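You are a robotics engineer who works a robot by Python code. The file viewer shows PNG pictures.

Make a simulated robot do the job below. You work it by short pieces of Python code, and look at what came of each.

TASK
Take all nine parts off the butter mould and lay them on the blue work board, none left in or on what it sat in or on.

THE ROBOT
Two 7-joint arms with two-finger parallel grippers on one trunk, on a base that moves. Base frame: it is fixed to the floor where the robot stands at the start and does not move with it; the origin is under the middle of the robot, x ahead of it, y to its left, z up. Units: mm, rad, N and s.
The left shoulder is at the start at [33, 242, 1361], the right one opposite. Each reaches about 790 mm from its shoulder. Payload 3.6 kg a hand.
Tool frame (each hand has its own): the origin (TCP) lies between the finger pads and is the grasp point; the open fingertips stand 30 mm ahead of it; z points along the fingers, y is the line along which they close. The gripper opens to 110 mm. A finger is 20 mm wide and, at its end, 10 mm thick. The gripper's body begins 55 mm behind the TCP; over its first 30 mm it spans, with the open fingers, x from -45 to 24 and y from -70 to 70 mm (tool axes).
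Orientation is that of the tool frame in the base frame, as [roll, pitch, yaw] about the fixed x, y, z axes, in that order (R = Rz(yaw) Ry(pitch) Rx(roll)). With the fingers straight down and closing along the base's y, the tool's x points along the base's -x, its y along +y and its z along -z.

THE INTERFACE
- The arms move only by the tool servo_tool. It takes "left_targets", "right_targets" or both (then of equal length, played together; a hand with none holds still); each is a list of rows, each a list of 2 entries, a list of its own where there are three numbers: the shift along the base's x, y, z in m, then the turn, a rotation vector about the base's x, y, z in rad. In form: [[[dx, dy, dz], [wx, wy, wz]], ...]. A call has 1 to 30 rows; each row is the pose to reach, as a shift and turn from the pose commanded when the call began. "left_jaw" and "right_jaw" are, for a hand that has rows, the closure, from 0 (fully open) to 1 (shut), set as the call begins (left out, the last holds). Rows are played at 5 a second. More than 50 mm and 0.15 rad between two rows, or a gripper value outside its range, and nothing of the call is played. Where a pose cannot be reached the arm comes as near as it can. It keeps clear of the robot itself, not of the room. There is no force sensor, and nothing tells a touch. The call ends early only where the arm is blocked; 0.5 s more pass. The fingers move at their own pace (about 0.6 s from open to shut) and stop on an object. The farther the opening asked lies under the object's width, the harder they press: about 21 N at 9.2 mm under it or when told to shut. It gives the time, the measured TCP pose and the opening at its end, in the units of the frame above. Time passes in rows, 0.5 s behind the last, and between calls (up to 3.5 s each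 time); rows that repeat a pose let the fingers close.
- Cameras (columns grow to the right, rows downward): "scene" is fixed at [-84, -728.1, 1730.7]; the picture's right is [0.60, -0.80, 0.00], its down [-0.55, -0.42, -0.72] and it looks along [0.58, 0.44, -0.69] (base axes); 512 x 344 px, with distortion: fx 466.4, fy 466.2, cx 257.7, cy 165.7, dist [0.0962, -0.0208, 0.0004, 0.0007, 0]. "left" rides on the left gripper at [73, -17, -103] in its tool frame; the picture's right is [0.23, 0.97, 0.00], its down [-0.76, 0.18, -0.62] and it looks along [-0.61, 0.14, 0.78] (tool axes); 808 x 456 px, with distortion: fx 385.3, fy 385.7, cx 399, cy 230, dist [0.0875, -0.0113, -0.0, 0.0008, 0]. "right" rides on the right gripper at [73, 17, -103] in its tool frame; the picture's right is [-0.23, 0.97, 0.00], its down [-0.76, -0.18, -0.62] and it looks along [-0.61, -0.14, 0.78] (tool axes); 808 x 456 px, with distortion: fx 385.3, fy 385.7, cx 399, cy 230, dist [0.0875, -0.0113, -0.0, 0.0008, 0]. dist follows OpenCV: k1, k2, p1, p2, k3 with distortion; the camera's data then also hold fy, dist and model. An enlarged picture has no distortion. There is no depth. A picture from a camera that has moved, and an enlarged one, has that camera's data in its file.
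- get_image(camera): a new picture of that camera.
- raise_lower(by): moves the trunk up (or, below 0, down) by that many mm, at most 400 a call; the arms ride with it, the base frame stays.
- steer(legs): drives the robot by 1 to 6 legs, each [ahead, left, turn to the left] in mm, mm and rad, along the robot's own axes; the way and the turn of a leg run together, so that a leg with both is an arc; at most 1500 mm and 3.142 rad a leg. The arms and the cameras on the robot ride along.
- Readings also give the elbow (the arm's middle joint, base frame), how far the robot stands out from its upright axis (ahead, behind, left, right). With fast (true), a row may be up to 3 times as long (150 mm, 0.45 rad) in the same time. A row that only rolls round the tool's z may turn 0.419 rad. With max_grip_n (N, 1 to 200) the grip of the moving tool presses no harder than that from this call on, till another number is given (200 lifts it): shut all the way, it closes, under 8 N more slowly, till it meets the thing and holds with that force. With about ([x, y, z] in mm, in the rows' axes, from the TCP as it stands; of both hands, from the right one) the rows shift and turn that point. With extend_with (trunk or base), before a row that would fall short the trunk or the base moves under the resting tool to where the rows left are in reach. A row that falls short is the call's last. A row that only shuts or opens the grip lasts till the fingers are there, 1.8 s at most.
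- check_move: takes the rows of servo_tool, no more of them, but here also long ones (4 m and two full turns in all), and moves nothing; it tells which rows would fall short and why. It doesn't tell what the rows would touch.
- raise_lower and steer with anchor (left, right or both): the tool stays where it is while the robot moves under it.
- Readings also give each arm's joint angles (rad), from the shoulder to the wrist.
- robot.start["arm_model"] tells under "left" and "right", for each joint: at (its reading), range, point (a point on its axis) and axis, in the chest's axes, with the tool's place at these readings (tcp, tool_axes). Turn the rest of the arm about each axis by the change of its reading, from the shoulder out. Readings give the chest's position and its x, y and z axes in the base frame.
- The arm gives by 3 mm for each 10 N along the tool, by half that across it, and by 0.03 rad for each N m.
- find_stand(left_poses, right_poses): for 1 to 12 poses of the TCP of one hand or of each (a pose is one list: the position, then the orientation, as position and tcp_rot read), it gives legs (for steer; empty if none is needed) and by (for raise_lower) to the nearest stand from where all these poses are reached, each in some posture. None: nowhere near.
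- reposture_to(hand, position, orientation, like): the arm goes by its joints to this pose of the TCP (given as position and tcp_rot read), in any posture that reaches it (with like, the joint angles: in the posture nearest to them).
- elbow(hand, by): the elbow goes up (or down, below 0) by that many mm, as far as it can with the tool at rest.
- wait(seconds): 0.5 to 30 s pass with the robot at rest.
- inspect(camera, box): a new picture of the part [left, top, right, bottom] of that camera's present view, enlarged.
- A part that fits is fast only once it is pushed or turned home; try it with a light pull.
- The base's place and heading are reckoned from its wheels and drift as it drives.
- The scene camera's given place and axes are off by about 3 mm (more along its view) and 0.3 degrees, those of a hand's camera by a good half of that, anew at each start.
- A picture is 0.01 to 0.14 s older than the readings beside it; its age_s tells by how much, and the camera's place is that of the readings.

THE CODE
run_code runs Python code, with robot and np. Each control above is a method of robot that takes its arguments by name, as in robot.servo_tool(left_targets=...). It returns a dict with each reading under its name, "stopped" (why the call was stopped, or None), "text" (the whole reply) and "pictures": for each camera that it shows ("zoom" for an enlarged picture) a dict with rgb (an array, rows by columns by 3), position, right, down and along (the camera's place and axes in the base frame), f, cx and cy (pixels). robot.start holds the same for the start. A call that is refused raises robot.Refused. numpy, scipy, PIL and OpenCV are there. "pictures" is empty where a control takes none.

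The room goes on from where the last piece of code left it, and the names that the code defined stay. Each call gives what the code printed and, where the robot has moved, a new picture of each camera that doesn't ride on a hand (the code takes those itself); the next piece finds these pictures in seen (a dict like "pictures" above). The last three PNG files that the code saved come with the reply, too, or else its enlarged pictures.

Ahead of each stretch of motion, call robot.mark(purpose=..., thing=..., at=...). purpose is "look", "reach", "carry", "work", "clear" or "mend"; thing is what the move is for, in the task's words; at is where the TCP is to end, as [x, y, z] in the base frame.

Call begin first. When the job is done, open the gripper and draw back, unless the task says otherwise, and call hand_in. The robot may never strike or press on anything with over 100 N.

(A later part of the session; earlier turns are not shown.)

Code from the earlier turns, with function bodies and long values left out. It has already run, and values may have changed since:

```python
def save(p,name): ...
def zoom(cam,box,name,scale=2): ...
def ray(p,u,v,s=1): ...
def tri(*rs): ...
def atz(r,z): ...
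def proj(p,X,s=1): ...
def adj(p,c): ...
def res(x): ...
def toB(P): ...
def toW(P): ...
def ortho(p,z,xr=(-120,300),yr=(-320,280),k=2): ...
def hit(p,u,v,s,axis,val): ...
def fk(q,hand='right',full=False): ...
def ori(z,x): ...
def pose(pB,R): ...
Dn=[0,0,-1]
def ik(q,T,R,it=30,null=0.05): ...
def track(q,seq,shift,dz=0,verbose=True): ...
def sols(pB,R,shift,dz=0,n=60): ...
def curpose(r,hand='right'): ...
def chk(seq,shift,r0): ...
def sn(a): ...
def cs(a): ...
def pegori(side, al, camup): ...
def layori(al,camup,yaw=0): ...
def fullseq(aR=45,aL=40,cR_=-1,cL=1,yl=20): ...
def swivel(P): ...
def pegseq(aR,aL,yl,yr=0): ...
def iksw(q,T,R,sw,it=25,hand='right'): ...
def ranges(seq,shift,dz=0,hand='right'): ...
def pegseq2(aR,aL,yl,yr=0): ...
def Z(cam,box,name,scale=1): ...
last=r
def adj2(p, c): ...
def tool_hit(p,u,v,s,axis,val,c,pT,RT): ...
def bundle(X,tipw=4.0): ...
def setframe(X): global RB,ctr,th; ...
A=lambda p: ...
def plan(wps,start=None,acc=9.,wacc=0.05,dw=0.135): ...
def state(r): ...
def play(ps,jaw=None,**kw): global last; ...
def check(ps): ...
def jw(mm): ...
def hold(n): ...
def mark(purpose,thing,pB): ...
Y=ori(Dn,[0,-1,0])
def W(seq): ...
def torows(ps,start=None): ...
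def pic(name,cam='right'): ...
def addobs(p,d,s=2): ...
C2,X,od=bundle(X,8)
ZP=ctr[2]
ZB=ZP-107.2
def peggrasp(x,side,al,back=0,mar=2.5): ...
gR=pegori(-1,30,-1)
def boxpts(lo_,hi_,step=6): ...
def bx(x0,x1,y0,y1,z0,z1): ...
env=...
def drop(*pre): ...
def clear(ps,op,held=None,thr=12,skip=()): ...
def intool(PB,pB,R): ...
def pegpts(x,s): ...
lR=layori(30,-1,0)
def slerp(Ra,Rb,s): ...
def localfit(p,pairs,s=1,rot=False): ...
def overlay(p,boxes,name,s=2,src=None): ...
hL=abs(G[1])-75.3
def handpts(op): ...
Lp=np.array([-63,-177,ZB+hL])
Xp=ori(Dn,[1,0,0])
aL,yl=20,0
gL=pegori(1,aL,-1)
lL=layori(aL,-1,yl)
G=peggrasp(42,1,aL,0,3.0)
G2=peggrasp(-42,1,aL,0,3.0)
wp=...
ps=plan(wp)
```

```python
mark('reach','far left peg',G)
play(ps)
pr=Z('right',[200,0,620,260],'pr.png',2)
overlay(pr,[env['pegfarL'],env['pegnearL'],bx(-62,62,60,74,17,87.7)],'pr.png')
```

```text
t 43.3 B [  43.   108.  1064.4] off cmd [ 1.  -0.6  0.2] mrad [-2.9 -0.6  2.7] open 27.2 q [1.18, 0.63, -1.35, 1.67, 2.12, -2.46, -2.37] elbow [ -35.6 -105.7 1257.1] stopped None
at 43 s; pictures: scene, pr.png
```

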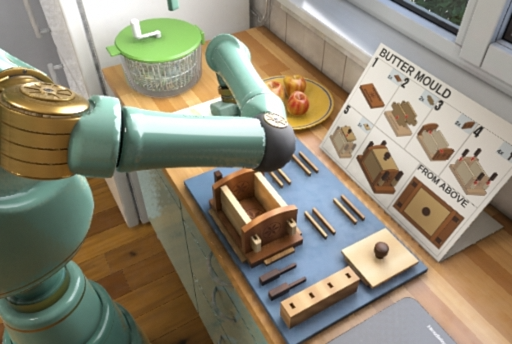

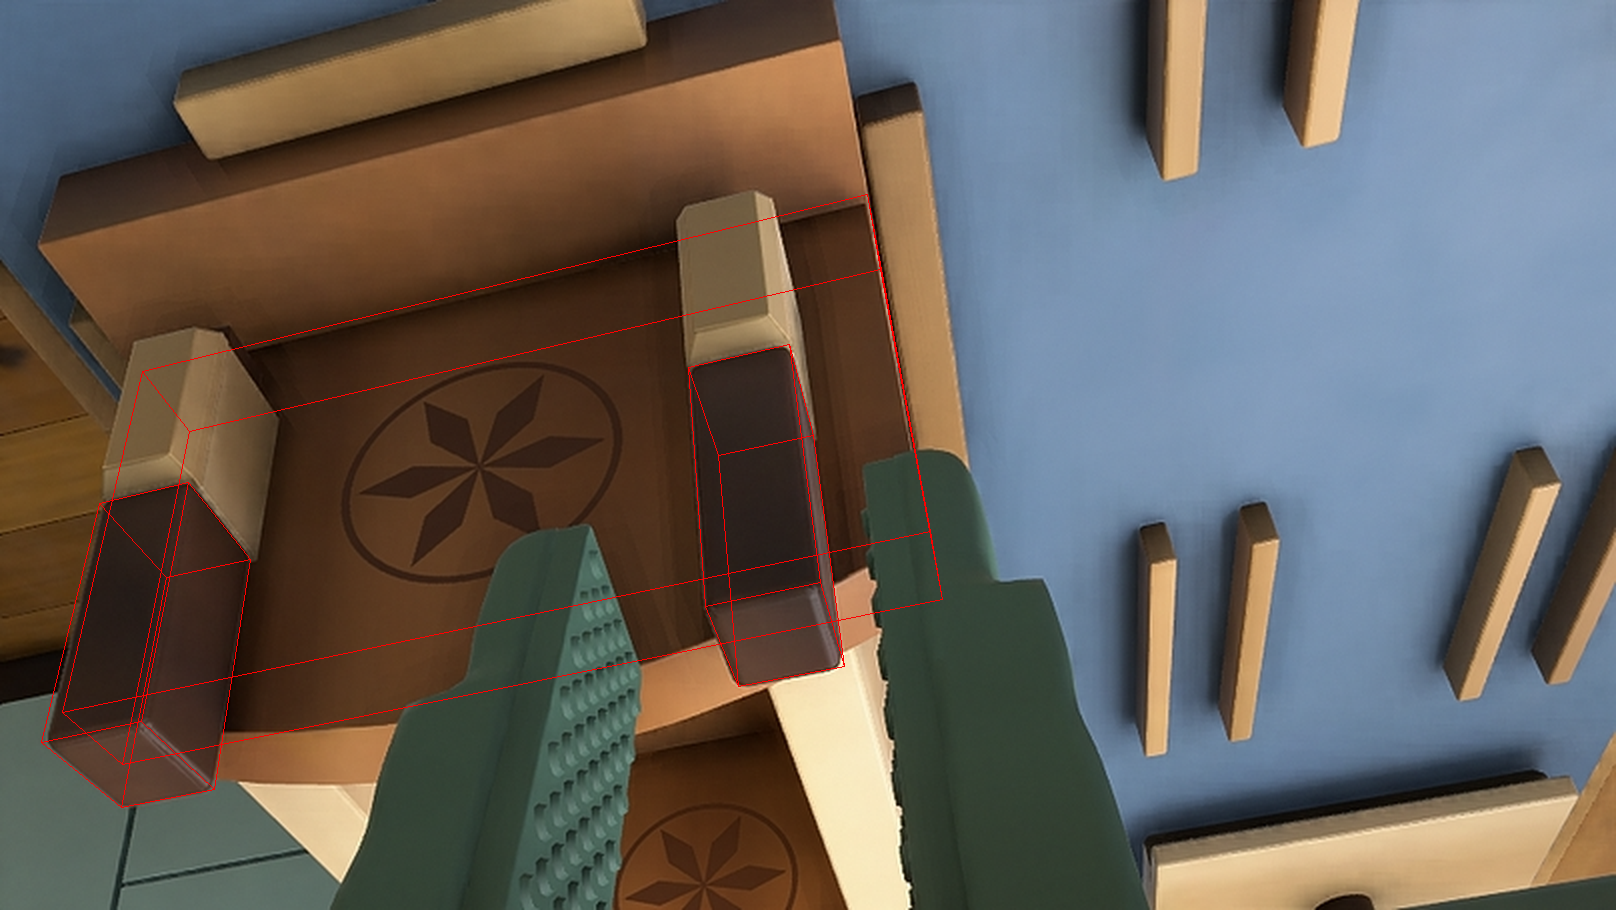

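```python
G=peggrasp(41.7,1,aL,0,3.2)
play(plan([(G,gL,12)]))
play(hold(1),jaw=1)
ps_=Z('right',[250,20,550,240],'ps.png',1)
held=intool(pegpts(42,1),G,gL);drop('pegfarL')
hL=abs(G[1])-75.1
Lp=np.array([-62,178,ZB+hL])
ps=plan([(G+[0,0,14],gL,9),(G+[0,0,64],gL,18,12),([5,165,ZP+55],slerp(gL,lL,0.35),35,30),(Lp+[0,0,55],lL,35,20),(Lp+[0,0,9],lL,18),(Lp+[0,0,-0.3],lL,5)])
clear(ps,13.3,held);check(ps)
```

```text
t 44.4 B [  41.    97.2 1036.1] off cmd [-0.7 -0.7  1.9] mrad [ 0.1 -0.6  1.7] open 27.2 q [1.08, 0.64, -1.3, 1.65, 2.0, -2.41, -2.44] elbow [ -43.3 -113.2 1234.7] stopped None
t 45.1 B [  41.3   97.7 1036.2] off cmd [-0.4 -0.1  2. ] mrad [ 0.1 -0.6  1.7] open 13.3 q [1.09, 0.64, -1.3, 1.65, 2.0, -2.41, -2.44] elbow [ -43.3 -113.2 1234.7] stopped None
  near ('hand', 'endL') [(0, 4.2), (1, 4.2), (2, 4.3)]
  near ('hand', 'endLtop') [(0, 4.2), (1, 4.2), (2, 4.2), (3, 6.5)]
  near ('hand', 'sidefartenon') [(0, 9.3)]
  near ('hand', 'board') [(24, 11.1), (25, 6.2), (26, 2.8)]
  near ('part', 'base') [(0, 10.0)]
  near ('part', 'endL') [(0, 1.0), (1, 1.0), (2, 1.0), (3, 1.0), (4, 3.5), (5, 5.4)]
  near ('part', 'endLtop') [(0, 1.0), (1, 1.0), (2, 1.0), (3, 1.0), (4, 3.5), (5, 5.3)]
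  near ('part', 'sidefartenon') [(0, -6.8), (1, -6.8), (2, -6.8), (3, -6.8), (4, 2.2)]
  near ('part', 'board') [(24, 7.9), (25, 3.0), (26, -0.4)]
  near ('part', 'counter') [(26, 9.6)]
26 rows: every row is in reach
at 45 s; pictures: scene, ps.png
```

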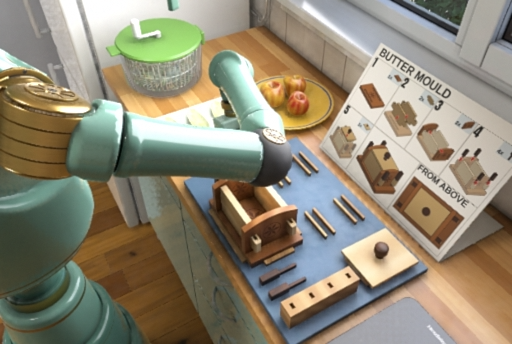

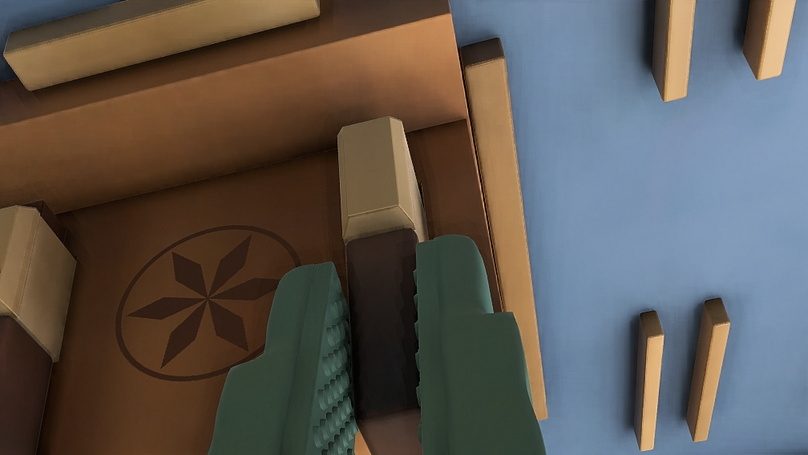

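```python
mark('carry','far left peg',Lp)
play(ps)
pt=pic('pt.png')
pu=Z('scene',[160,140,280,230],'pu.png',2)
```

```text
t 51.2 B [-62.4 178.7 950.2] off cmd [-0.4  0.7  1.5] mrad [-0.2 -2.3  0.7] open 13.3 q [0.49, 0.4, -1.57, 1.77, 0.11, -2.25, -0.48] elbow [-167.8  -93.4 1091. ] stopped None
at 51 s; pictures: scene, pt.png, pu.png
```

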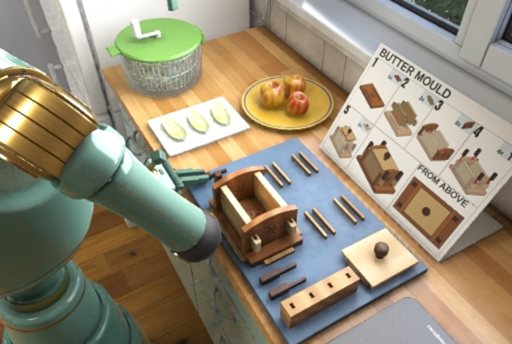

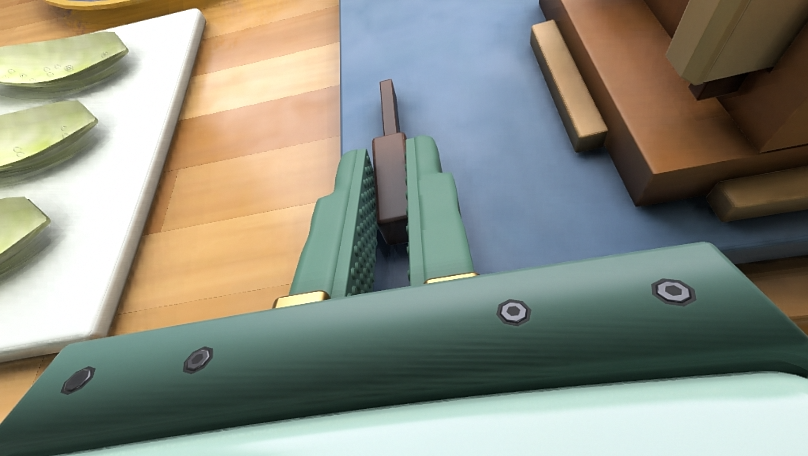

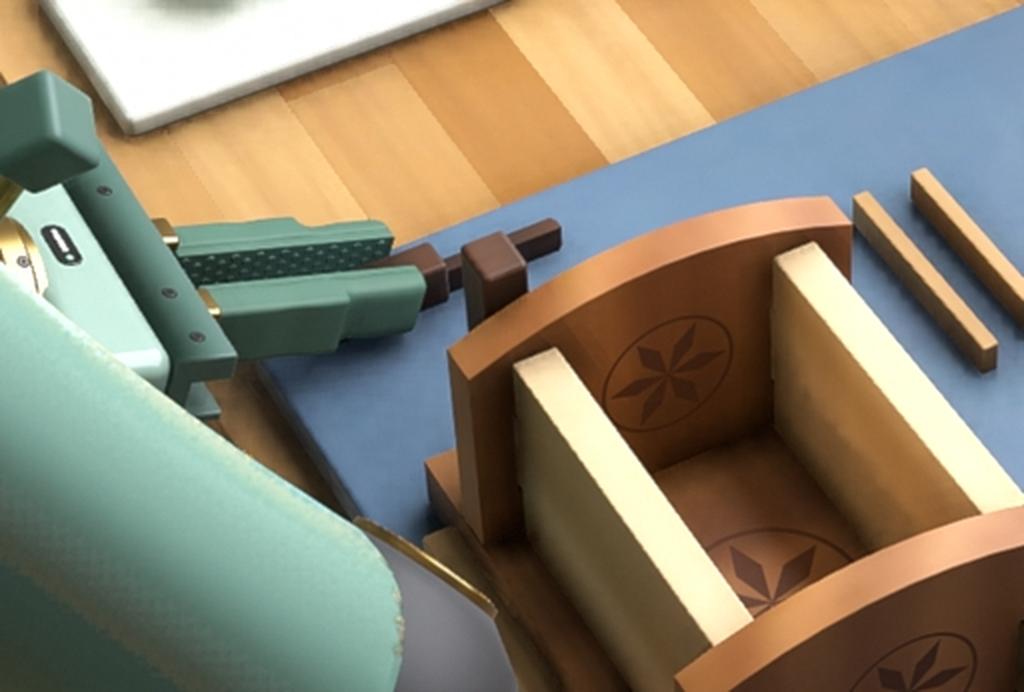

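```python
mark('clear','far left peg',Lp+[-4,0,40])
play(hold(1),jaw=jw(27))
pv=Z('right',[290,50,500,270],'pv.png',1)
env['lie3']=bx(-63,18,171,186,0,16)
G=peggrasp(-42,1,aL,0,3.2)
wp=[(Lp+[-3,0,38],lL,20,15),([-45,150,ZP+55],slerp(lL,gL,0.65),35,25),(peggrasp(-42,1,aL,55),gL,35,12),(peggrasp(-42,1,aL,32,3.2),gL,25)]
ps=plan(wp);clear(ps,27,thr=15)
if 'every' in check(ps):
    mark('reach','near left peg',G)
    play(ps)
    pw=Z('right',[200,0,620,260],'pw.png',2)
    overlay(pw,[env['pegnearL'],bx(-62,62,60,74,17,87.7)],'pw.png')
```

```text
t 51.8 B [-63.1 176.2 948.2] off cmd [-1.1 -1.8 -0.5] mrad [ 0.2 -0.3  1.8] open 27.3 q [0.49, 0.4, -1.57, 1.77, 0.11, -2.25, -0.48] elbow [-167.8  -93.4 1091. ] stopped None
  near ('hand', 'counter') [(0, 12.8)]
  near ('hand', 'board') [(0, 2.8), (1, 7.0)]
  near ('hand', 'lie3') [(0, 5.5), (1, 5.5), (2, 6.6)]
  near ('hand', 'pegnearL') [(20, 11.7), (21, 8.6)]
21 rows: every row is in reach
t 56.5 B [ -42.6  108.3 1065.4] off cmd [-0.6 -0.5  1.2] mrad [-1.9 -2.4 -0.6] open 27.3 q [1.18, 0.66, -1.44, 1.96, 2.21, -2.48, -2.05] elbow [ -38.5 -113.9 1254.5] stopped None
at 56 s; pictures: scene, pv.png, pw.png
```

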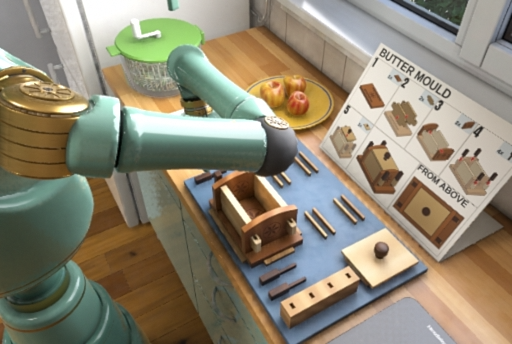

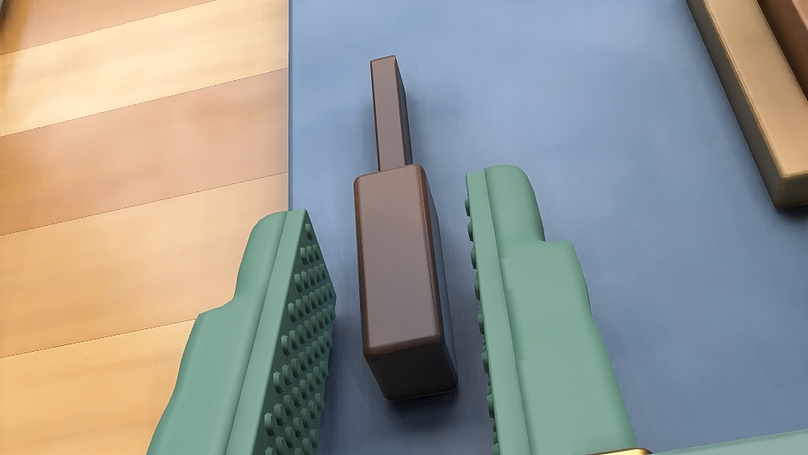

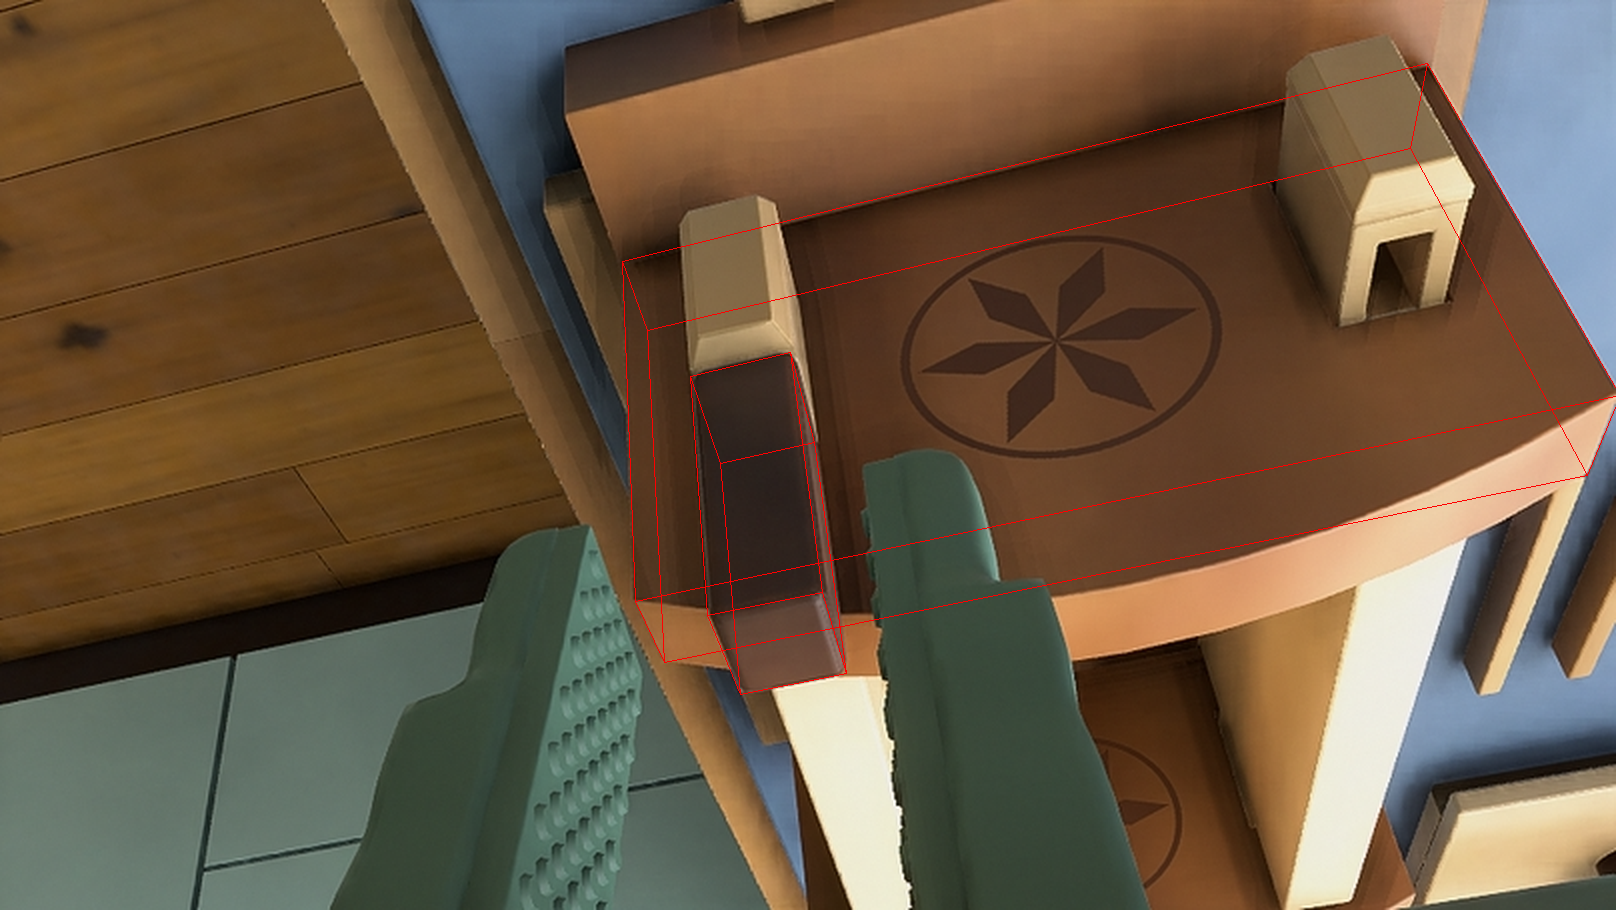

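```python
play(plan([(G,gL,12)]))
play(hold(1),jaw=1)
px=Z('right',[250,20,550,240],'px.png',1)
held=intool(pegpts(-42,1),G,gL);drop('pegnearL')
hL=abs(G[1])-75.1
Lp=np.array([-62,140,ZB+hL])
ps=plan([(G+[0,0,14],gL,9),(G+[0,0,64],gL,18,12),([-40,150,ZP+58],slerp(gL,lL,0.35),35,30),(Lp+[0,6,55],lL,35,20),(Lp+[0,0,9],lL,18),(Lp+[0,0,-0.2],lL,5)])
clear(ps,13.3,held);clear(ps[-2:],27,thr=9);check(ps)
```

```text
t 57.9 B [ -42.    98.2 1033.3] off cmd [-0.   0.4 -0.9] mrad [-1.9 -2.4 -0.6] open 27.3 q [1.07, 0.68, -1.41, 1.94, 2.08, -2.44, -2.12] elbow [ -48.9 -127.3 1231.6] stopped None
t 58.5 B [ -41.7   98.4 1034.9] off cmd [0.3 0.5 0.7] mrad [-1.9 -2.4 -0.6] open 13.1 q [1.07, 0.68, -1.41, 1.94, 2.09, -2.44, -2.12] elbow [ -49.1 -123.2 1231.7] stopped None
  near ('hand', 'endL') [(0, 4.2), (1, 4.2), (2, 4.3)]
  near ('hand', 'endLtop') [(0, 4.2), (1, 4.2), (2, 4.2), (3, 6.5)]
  near ('hand', 'sideneartenon') [(0, 9.3)]
  near ('hand', 'board') [(24, 11.2), (25, 6.3), (26, 2.9)]
  near ('hand', 'lie3') [(24, 11.1), (25, 9.7), (26, 9.6)]
  near ('part', 'base') [(0, 10.0)]
  near ('part', 'endL') [(0, 1.0), (1, 1.0), (2, 1.0), (3, 1.0), (4, 3.5), (5, 5.1)]
  near ('part', 'endLtop') [(0, 1.0), (1, 1.0), (2, 1.0), (3, 1.0), (4, 3.5), (5, 5.0)]
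  near ('part', 'sideneartenon') [(0, -6.8), (1, -6.8), (2, -6.8), (3, -6.8), (4, 2.1)]
  near ('part', 'board') [(24, 8.0), (25, 3.1), (26, -0.3)]
  near ('part', 'counter') [(26, 9.7)]
  near ('hand', 'endL') [(0, 4.2)]
  near ('hand', 'endLtop') [(0, 4.2)]
  near ('hand', 'board') [(1, 6.3), (2, 2.9)]
  near ('hand', 'cleaty') [(1, 6.5), (2, 6.5)]
  near ('hand', 'lie3') [(1, 3.5), (2, 3.2)]
26 rows: every row is in reach
at 59 s; pictures: scene, px.png
```

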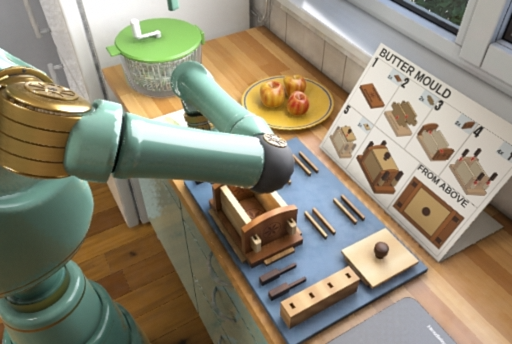

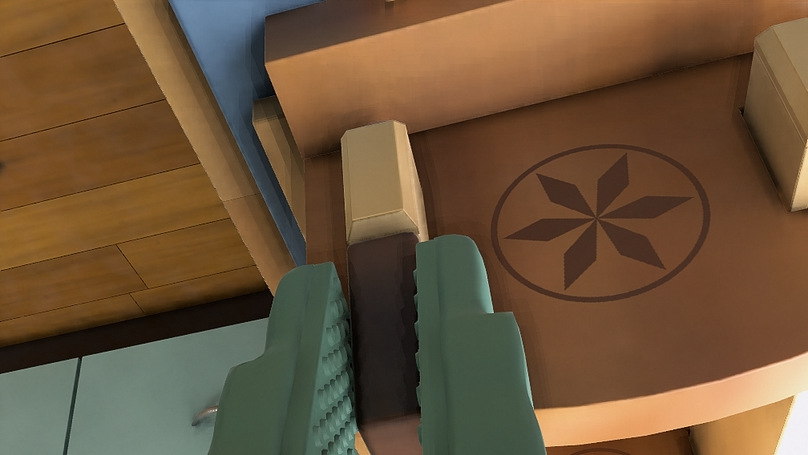

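```python
mark('carry','near left peg',Lp)
play(ps)
py=pic('py.png')
mark('clear','near left peg',Lp+[-4,0,40])
play(hold(1),jaw=jw(26))
pz=Z('right',[250,50,540,270],'pz.png',1)
env['lie4']=bx(-63,18,133,147,0,16)
G=np.array([0,67,ZB+98])
wp=[(Lp+[-3,0,38],lL,20,15),([-25,125,ZB+140],slerp(lL,Xp,0.7),35,25),(G+[0,0,62],Xp,35,12),(G+[0,0,46],Xp,25)]
ps=plan(wp);clear(ps,26,thr=18);check(ps)
S1=np.array([202,-75,ZB+81])
check(W([(w[0],w[1]) for w in wp]+[(G,Xp),(G+[0,46,1],Xp),(G+[0,50,110],Xp),([150,0,ZB+200],slerp(Xp,Y,0.6)),(S1+[0,0,60],Y),(S1,Y)]))
```

```text
t 64.1 B [-61.7 139.4 951. ] off cmd [ 0.3 -0.6  2.2] mrad [-1.6 -0.3  3.9] open 13.0 q [0.48, 0.52, -1.6, 1.86, 0.1, -2.25, -0.44] elbow [-163.2 -125.5 1105.9] stopped None
t 64.8 B [-62.3 140.4 948.4] off cmd [-0.3  0.4 -0.4] mrad [-0.9  1.7  5.8] open 26.3 q [0.48, 0.52, -1.6, 1.86, 0.1, -2.25, -0.44] elbow [-165.7 -127.1 1102.4] stopped None
  near ('hand', 'counter') [(0, 12.9), (1, 17.3)]
  near ('hand', 'board') [(0, 2.9), (1, 7.3)]
  near ('hand', 'base') [(0, 12.2), (1, 12.6), (2, 16.4)]
  near ('hand', 'cleaty') [(0, 7.0), (1, 7.0), (2, 12.6)]
  near ('hand', 'lie3') [(0, 3.6), (1, 4.4), (2, 8.3)]
  near ('hand', 'lie4') [(0, 6.0), (1, 6.0), (2, 7.5)]
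  near ('hand', 'sideneartenon') [(4, 17.2), (5, 14.9), (6, 14.2)]
  near ('hand', 'endLtop') [(10, 14.9), (13, 16.5), (14, 12.5)]
14 rows: every row is in reach
10 rows: every row is in reach
at 65 s; pictures: scene, py.png, pz.png
```

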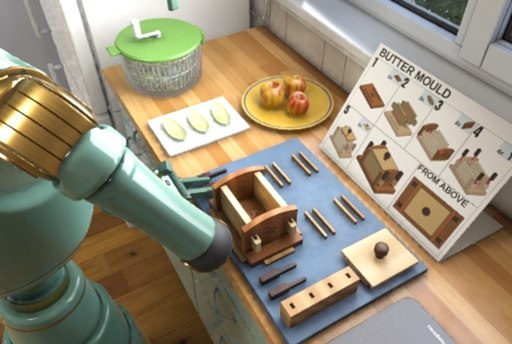

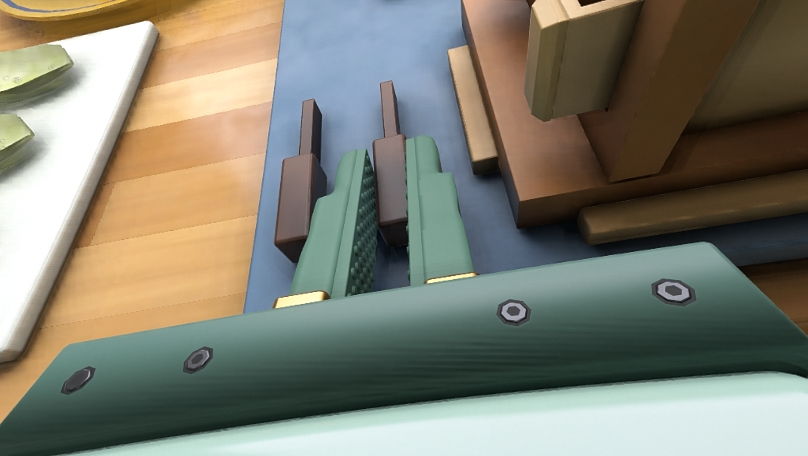

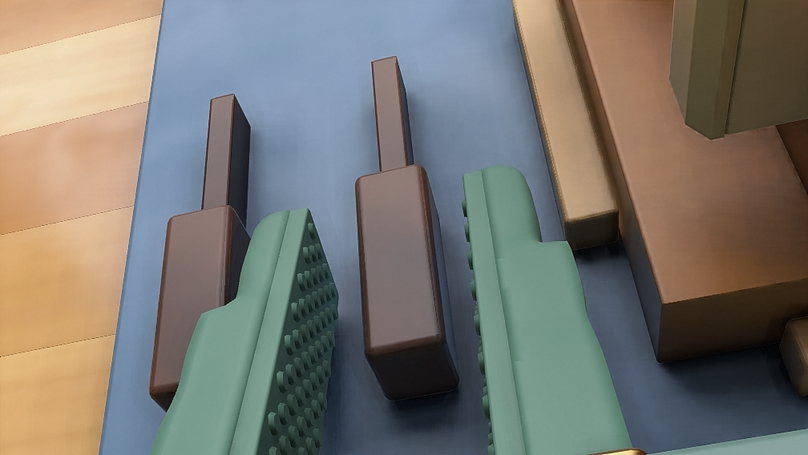

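```python
wp=[(Lp+[-3,0,42],lL,20,15),([-25,135,ZB+150],slerp(lL,Xp,0.7),35,25),(G+[0,0,66],Xp,35,12),(G+[0,0,46],Xp,25)]
ps=plan(wp);clear(ps[3:],26,thr=18)
if 'every' in check(ps):
    mark('reach','left end plate',G)
    play(ps)
    qa_=pic('qa.png')
    qb=Z('right',[150,0,650,280],'qb.png',2)
    overlay(qb,[bx(-62,62,60,74,17,87.7),bx(-48.8,-35.2,-60,60,17,87),bx(35.2,48.8,-60,60,17,87)],'qb.png')
```

```text
near ('hand', 'counter') [(0, 12.9)]
  near ('hand', 'board') [(0, 2.9)]
  near ('hand', 'base') [(0, 12.2)]
  near ('hand', 'cleaty') [(0, 7.0)]
  near ('hand', 'lie3') [(0, 3.6)]
  near ('hand', 'lie4') [(0, 6.0)]
  near ('hand', 'endLtop') [(11, 16.2), (12, 12.5)]
15 rows: every row is in reach
t 68.1 B [  -0.9   66.5 1070.9] off cmd [-0.9 -0.5  0.6] mrad [4.6 1.  1.3] open 26.3 q [0.64, 0.82, -0.71, 2.06, 1.95, -2.38, -0.96] elbow [-103.9 -194.5 1189.6] stopped None
at 68 s; pictures: scene, qa.png, qb.png
```

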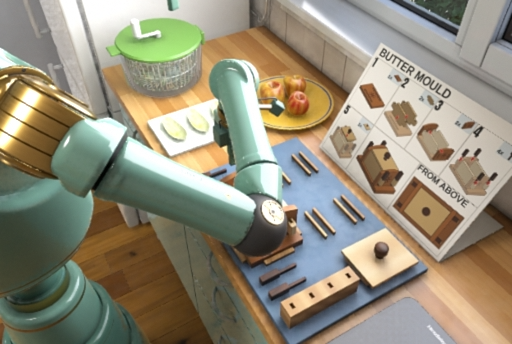

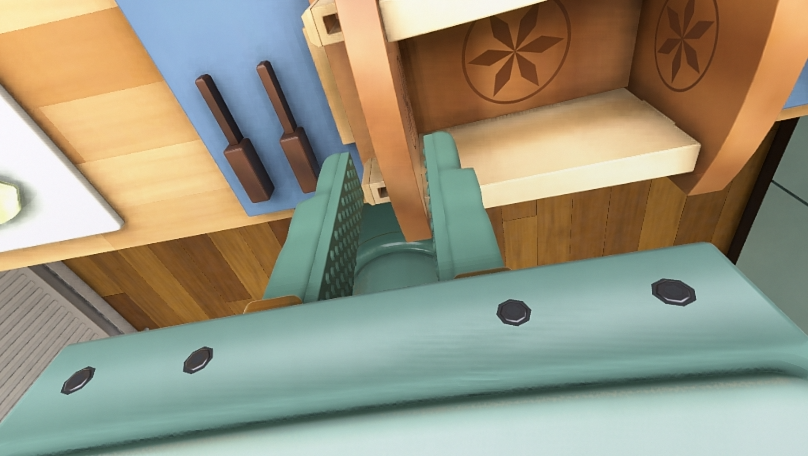

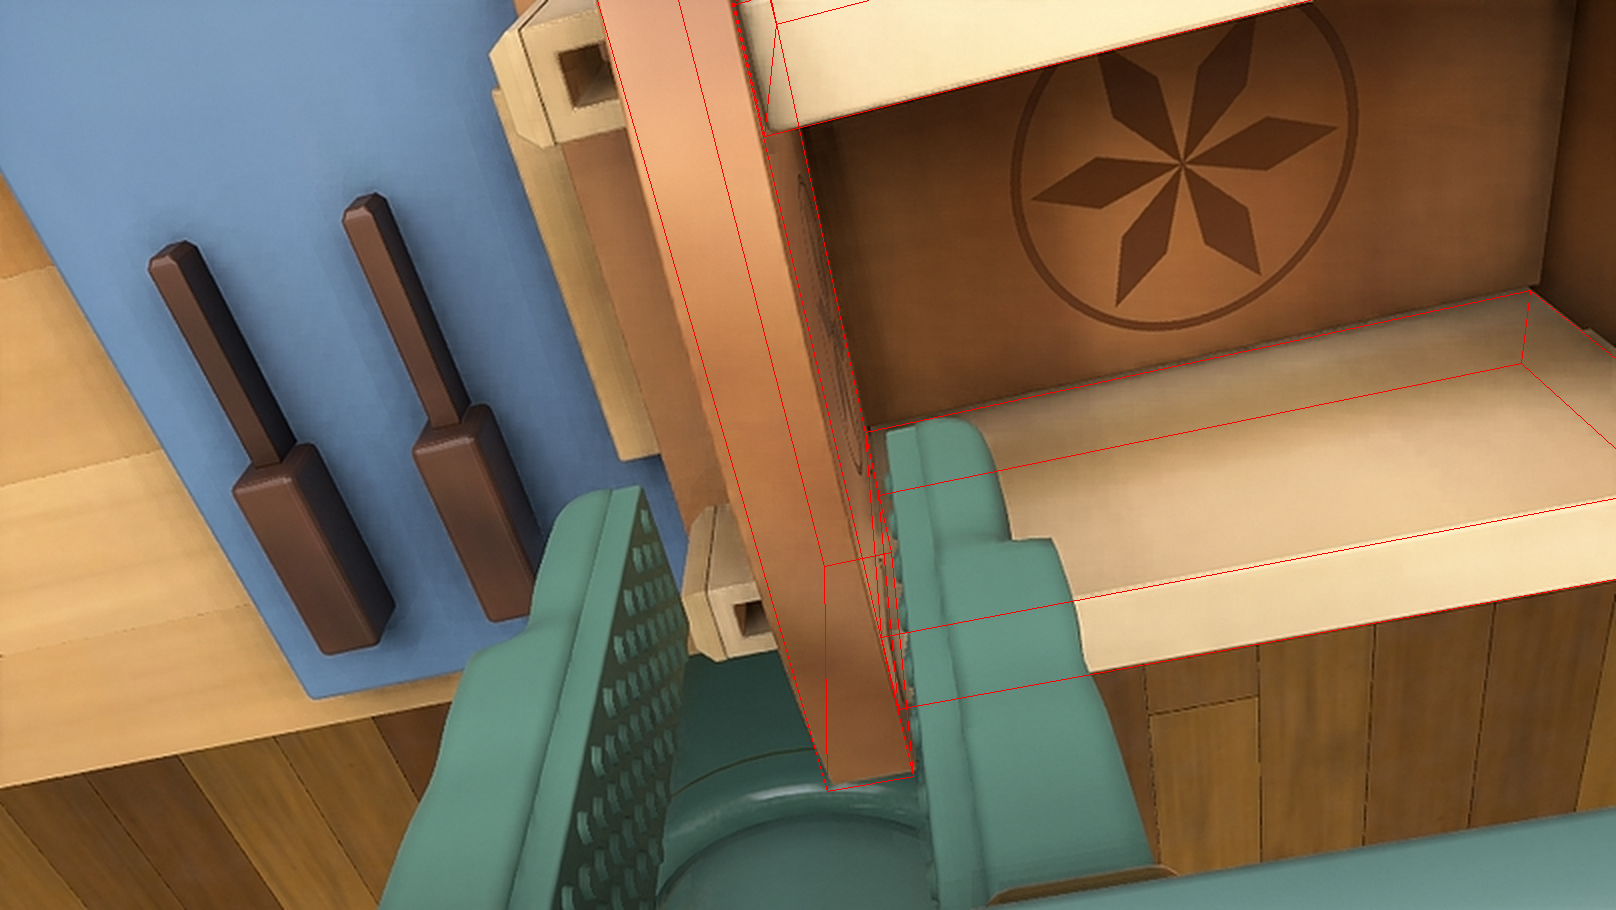

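```python
G=np.array([0,67,ZB+93])
play(plan([(G,Xp,16)]))
play(hold(1),jaw=1)
qc=Z('right',[150,0,650,280],'qc.png',1)
mark('work','left end plate',G+[0,46,0])
play(plan([(G+[0,46,0.3],Xp,7)]))
qd=Z('right',[150,0,650,280],'qd.png',1)
qe=pic('qe.png')
```

```text
t 69.5 B [  -0.9   67.4 1019.9] off cmd [-0.9  0.4  0.6] mrad [ 2.6 -1.   1.3] open 26.3 q [0.49, 0.74, -0.64, 1.98, 1.73, -2.3, -1.12] elbow [-129.6 -188.2 1156.3] stopped None
t 70.1 B [  -0.5   67.5 1020.4] off cmd [-0.5  0.5  1.1] mrad [ 2.6 -1.   1.3] open 13.7 q [0.49, 0.74, -0.64, 1.98, 1.73, -2.31, -1.12] elbow [-129.6 -188.2 1156.3] stopped None
t 72.1 B [  -0.6  112.8 1018.6] off cmd [-0.6 -0.2 -1. ] mrad [ 2.6 -1.   1.3] open 13.7 q [0.58, 0.62, -0.72, 1.9, 1.72, -2.37, -1.04] elbow [-116.2 -141.3 1144.3] stopped None
at 72 s; pictures: scene, qc.png, qd.png, qe.png
```

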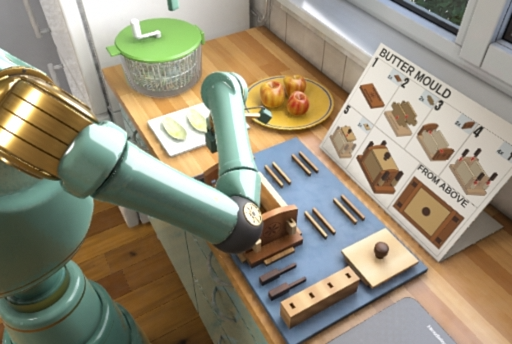

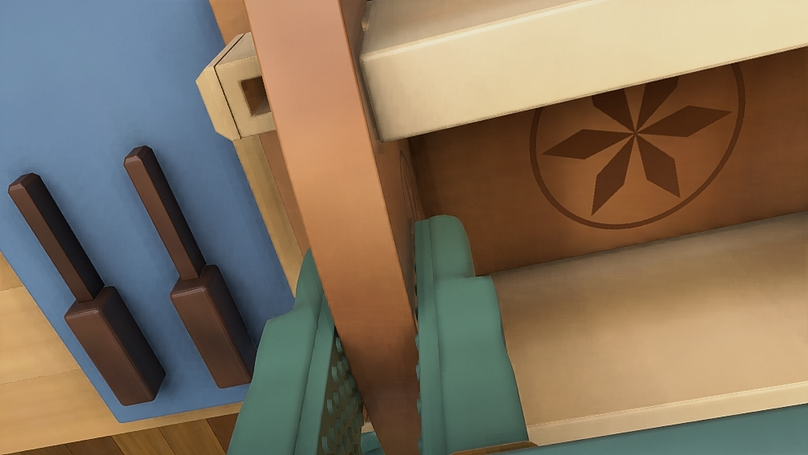

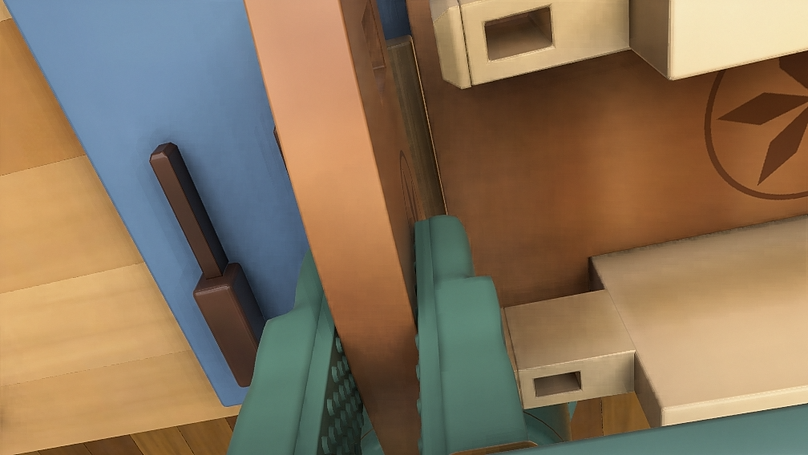

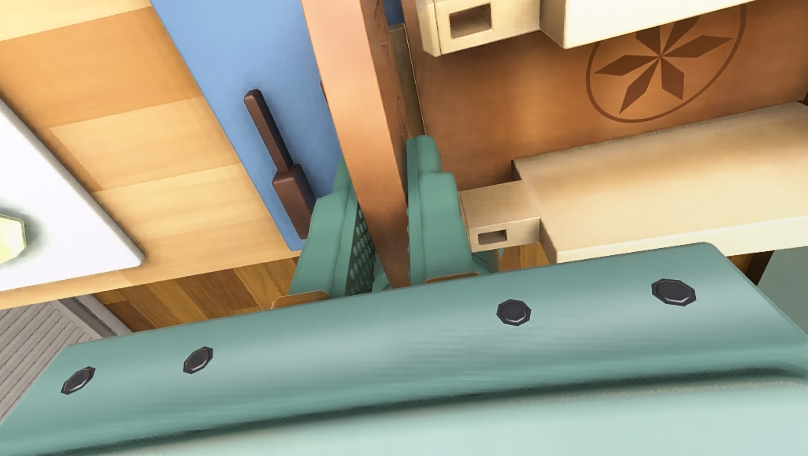

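```python
for k in X:
    if k.startswith('rail'):print(k,toB(X[k])-[0,0,ZB],end=' | ')
print()
def endpts(s):return np.vstack([boxpts(*bx(-62,62,s*60,s*74,17,90),8),boxpts(*bx(-45,45,s*60,s*74,90,103),8)])
held=intool(endpts(1),G,Xp);drop('endL')
S1=np.array([202,-73,ZB+76])
G1=G+[0,46,0]
ps=plan([(G1+[10,6,45],Xp,20,20),([125,115,ZB+150],slerp(Xp,Y,0.25),40,45),(S1+[-3,10,62],Y,40,20),(S1+[0,0,20],Y,20)])
clear(ps,13.7,held,thr=20)
if 'every' in check(ps):
    mark('carry','left end plate',S1)
    play(ps)
    qf=Z('right',[230,0,560,270],'qf.png',2);qf_pose=curpose(last)
    qg_=Z('scene',[300,150,400,250],'qg.png',2)
```

```text
railRN2 r far [ 136.6 -115.    11.2] | railRN2 l far [136.5 -35.   11.3] | railRN1 l far [114.6 -35.   11.4] | railRF1 l far [194.3 -34.9  11.2] | railRF2 l far [216.4 -34.9  11.2] | railRF1 r far [ 194.6 -115.1   11.1] | railRF2 r far [ 216.3 -115.1   11.2] | railLN2 r far [136.5  60.5  11. ] | railLN2 l far [136.4 140.3  11.2] | railLN1 r far [114.5  60.3  11.1] | railLF1 r far [194.5  60.3  11. ] | railLF2 r far [216.2  60.4  11.1] | 
  near ('part', 'board') [(0, 17.3)]
  near ('part', 'base') [(0, 6.0), (1, 7.9), (2, 18.4)]
  near ('part', 'cleaty') [(0, 7.3), (1, 11.3)]
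  near ('part', 'sidefartenon') [(0, 10.0), (1, 10.5), (2, 12.2), (3, 14.3), (4, 14.2), (5, 15.7)]
  near ('part', 'sideneartenon') [(0, 10.0), (1, 10.5), (2, 12.2), (3, 14.7), (4, 18.7)]
  near ('part', 'lie4') [(0, 13.1), (1, 13.6)]
  near ('part', 'rail191_-75') [(18, 12.8), (19, 8.8)]
  near ('part', 'rail212_-75') [(18, 12.8), (19, 8.8)]
19 rows: every row is in reach
t 76.2 B [ 202.2  -73.1 1022.7] off cmd [ 0.2 -0.1  0.4] mrad [-1.  -0.6  0.7] open 13.6 q [0.83, 0.75, -0.54, 1.06, 1.56, -2.01, -0.5] elbow [ -73.8 -165.1 1209.9] stopped None
at 76 s; pictures: scene, qf.png, qg.png
```

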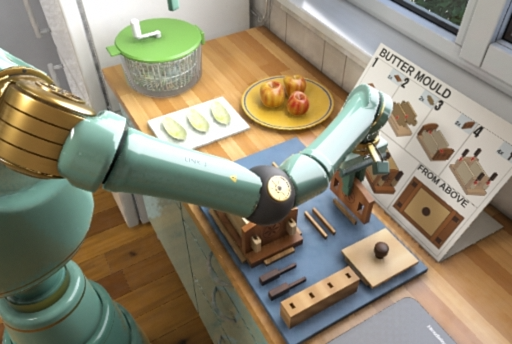

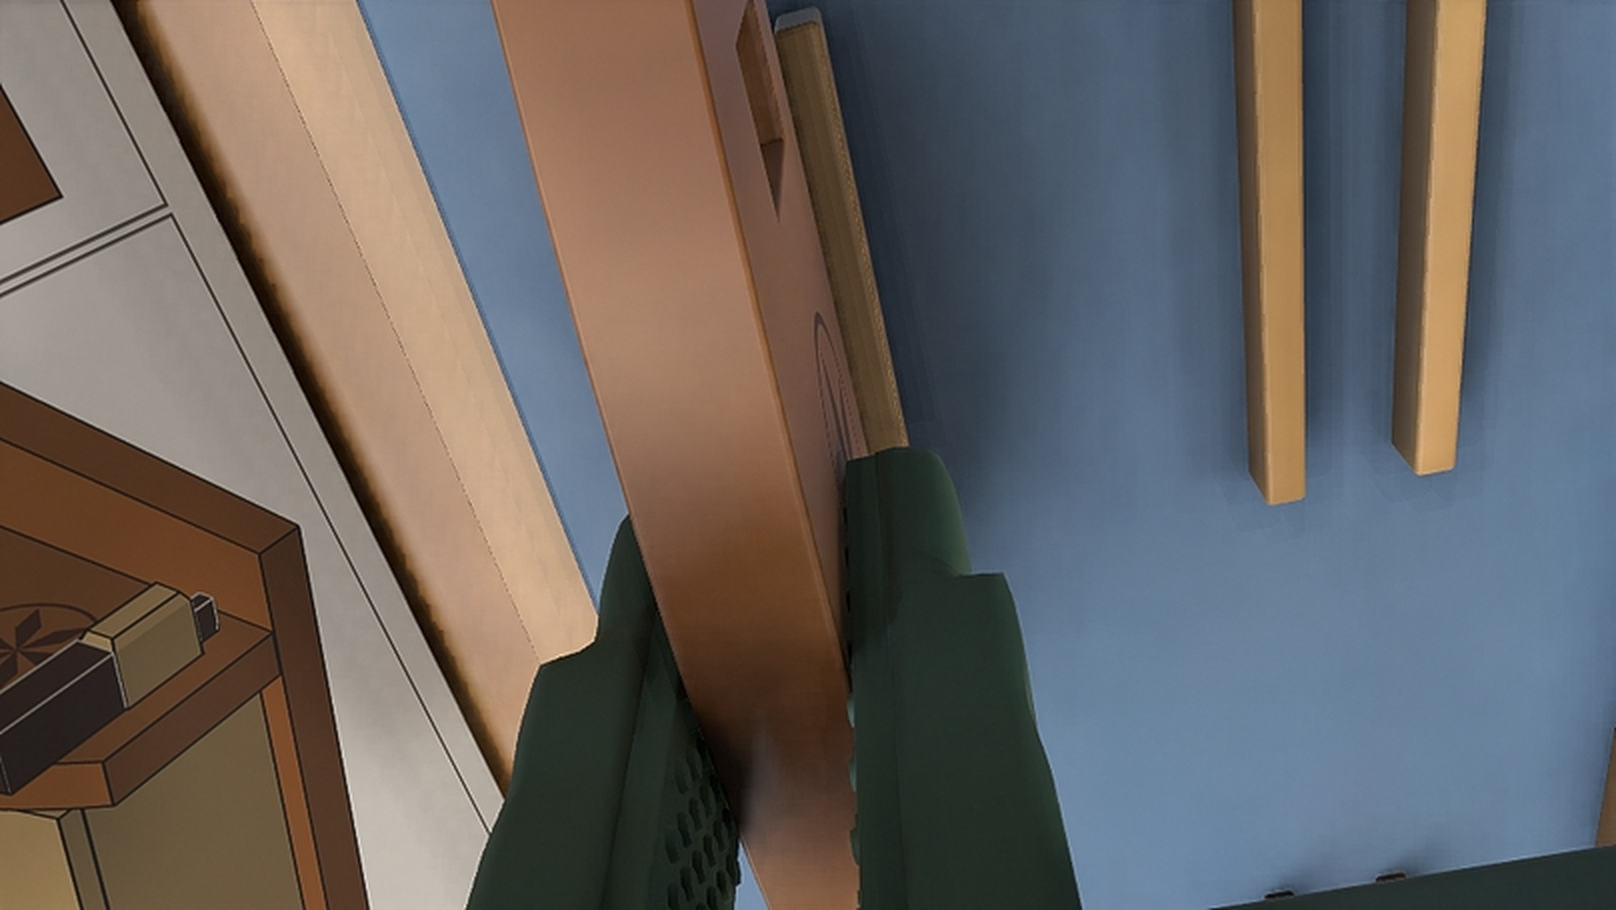

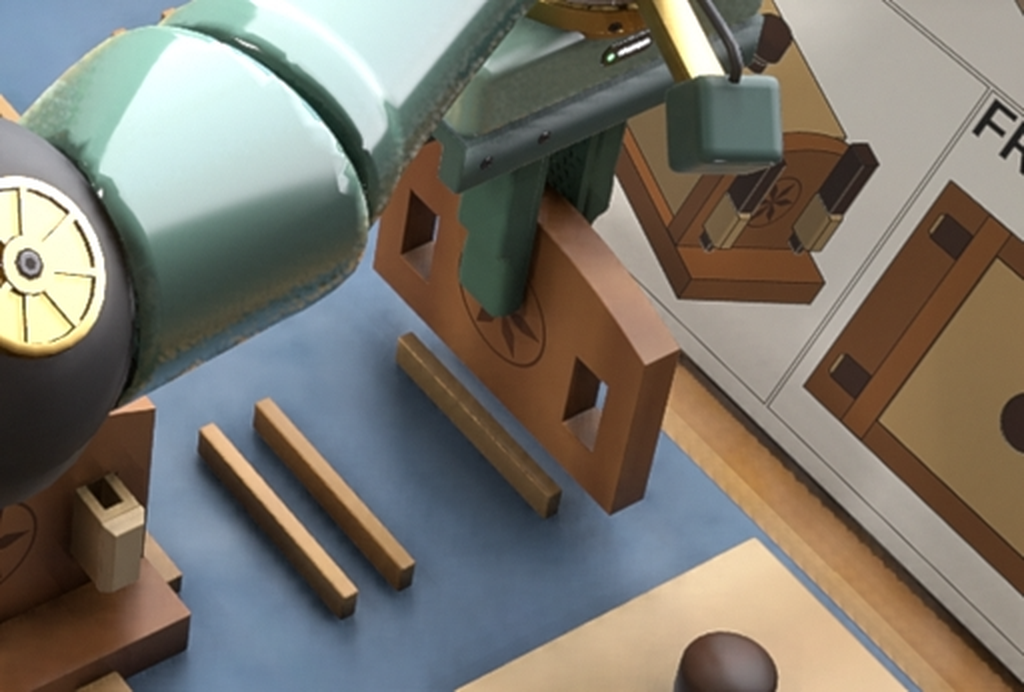

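```python
zr=ZB+11.2
print('rail RF1',[hit(qf,u,v,2,2,zr) for u,v in[(776,31),(823,22),(908,446)]])
print('rails RN',[hit(qf,u,v,2,2,zr) for u,v in[(1268,505),(1305,501),(1418,475),(1455,470)]])
def archhit(p,u,v,yc,zb):
    z=zb+86
    for i in range(8):
        q=hit(p,u,v,2,2,z);z=zb+86-15.3*((q[1]-yc)/62)**2
    return q
print('plate top',[archhit(qf,u,v,-73,ZB+20) for u,v in[(494,0),(630,512),(690,0),(778,430),(845,680)]])
print('plate bottom edge',[hit(qf,u,v,2,2,ZB+20) for u,v in[(767,0),(866,455)]])
print('scene: bottom',[hit(qg_,u,v,2,2,ZB+20) for u,v in[(611,514),(644,497),(374,268)]],'rail',[hit(qg_,u,v,2,2,zr) for u,v in[(547,497),(561,490),(397,340),(412,333)]])
```

```text
rail RF1 [array([ 194.9, -112.8,  937.5]), array([ 189. , -112.4,  937.5]), array([189.2, -55.1, 937.5])]
rails RN [array([137. , -33. , 937.5]), array([131.4, -32.4, 937.5]), array([114.7, -33. , 937.5]), array([109.2, -32.5, 937.5])]
plate top [array([ 208.2, -131.4, 1018.7]), array([ 208.2,  -97.3, 1029.9]), array([ 194.8, -128.5, 1020. ]), array([ 195.4, -100.9, 1029.2]), array([ 195. ,  -79.5, 1032.1])]
plate bottom edge [array([ 194.6, -117.4,  946.3]), array([195. , -59.1, 946.3])]
scene: bottom [array([ 196.6, -135.4,  946.3]), array([ 210. , -135.2,  946.3]), array([196. , -11.7, 946.3])] rail [array([ 189.3, -114.7,  937.5]), array([ 195. , -114.7,  937.5]), array([188.7, -36.1, 937.5]), array([194.9, -36.1, 937.5])]
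at 76 s; pictures: none, as the robot has not moved
```

```python
S1=np.array([203.1,-73,ZB+76])
play(plan([(S1+[0,0,14],Y,5,2),(S1+[0,0,-0.3],Y,5)]))
qh=Z('right',[230,0,560,270],'qh.png',1)
qi=Z('scene',[300,150,400,250],'qi.png',2)
```

```text
t 77.5 B [ 204.2  -73.1 1001.7] off cmd [ 1.1 -0.1 -0.3] mrad [-3.  -0.6  0.7] open 13.6 q [0.82, 0.72, -0.55, 1.0, 1.5, -1.94, -0.56] elbow [ -73.1 -158.9 1203.2] stopped None
at 78 s; pictures: scene, qh.png, qi.png
```

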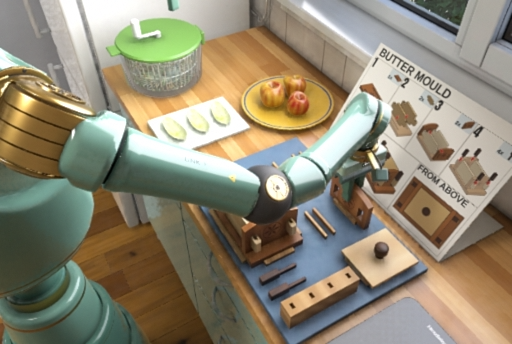

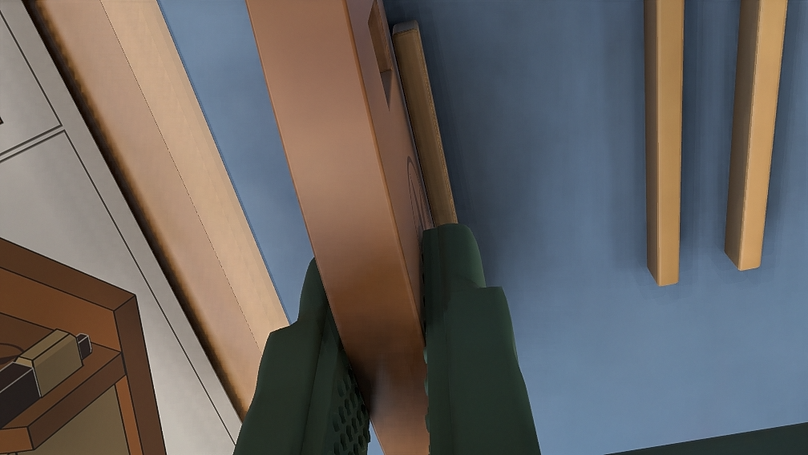

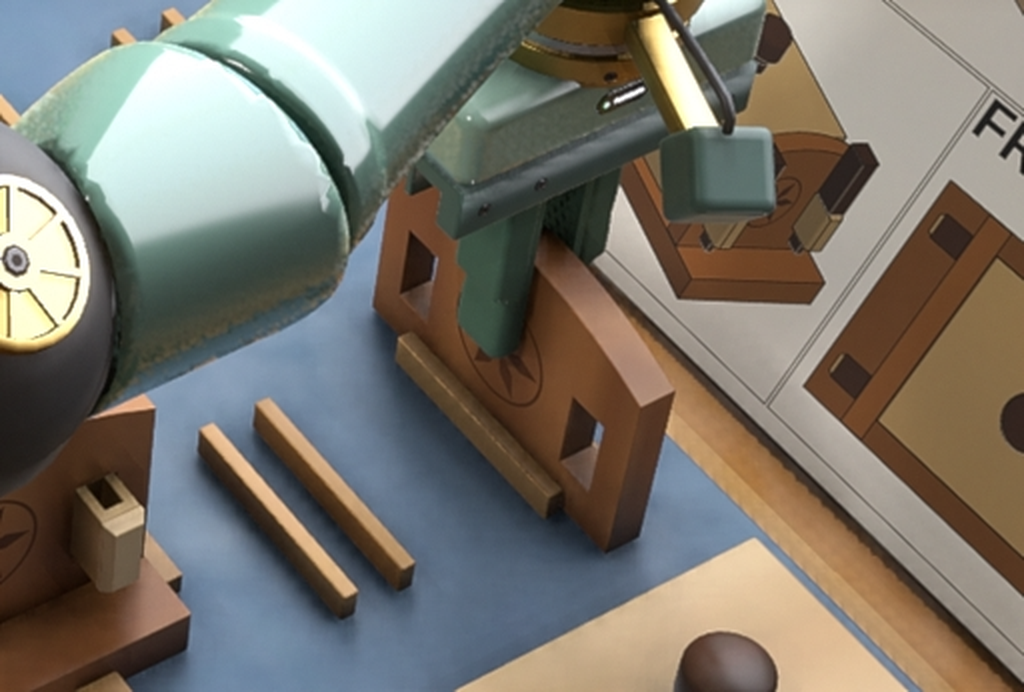

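```python
print(hit(qi,606,552,2,0,197.3)-[0,0,ZB])
mark('clear','left end plate',S1+[0,0,50])
play(hold(1),jaw=jw(30))
qj=Z('scene',[300,150,400,250],'qj.png',1)
env['slot1']=bx(196,210,-135,-11,0,86)
G=np.array([0,-67,ZB+93])
wp=[(S1+[0,0,68],Y,25,18),(G+[8,0,72],Xp,40,15),(G+[0,0,50],Xp,25)]
ps=plan(wp);clear(ps,30,thr=15)
if 'every' in check(ps):
    mark('reach','right end plate',G)
    play(ps)
    qk=Z('right',[150,0,650,280],'qk.png',2)
    overlay(qk,[bx(-62,62,-74,-60,17,87.7),bx(-48.8,-35.2,-60,60,17,87),bx(35.2,48.8,-60,60,17,87)],'qk.png')
```

```text
[ 197.3 -136.4    1.9]
t 78.1 B [ 203.2  -72.6 1001.2] off cmd [ 0.1  0.4 -0.8] mrad [-3.  -0.6  0.7] open 29.7 q [0.82, 0.72, -0.55, 1.0, 1.5, -1.93, -0.56] elbow [ -73.1 -158.9 1203.2] stopped None
  near ('hand', 'slot1') [(0, 7.9), (1, 7.9), (2, 7.9), (3, 7.9)]
  near ('hand', 'endRtop') [(18, 12.8)]
18 rows: every row is in reach
t 82.1 B [  -1.8  -67.5 1069.4] off cmd [-1.8 -0.5  0.1] mrad [-2.6  3.   2.3] open 29.7 q [0.14, 1.13, -0.22, 2.14, 1.9, -2.14, -1.39] elbow [-174.8 -296.1 1226.6] stopped None
at 82 s; pictures: scene, qj.png, qk.png
```

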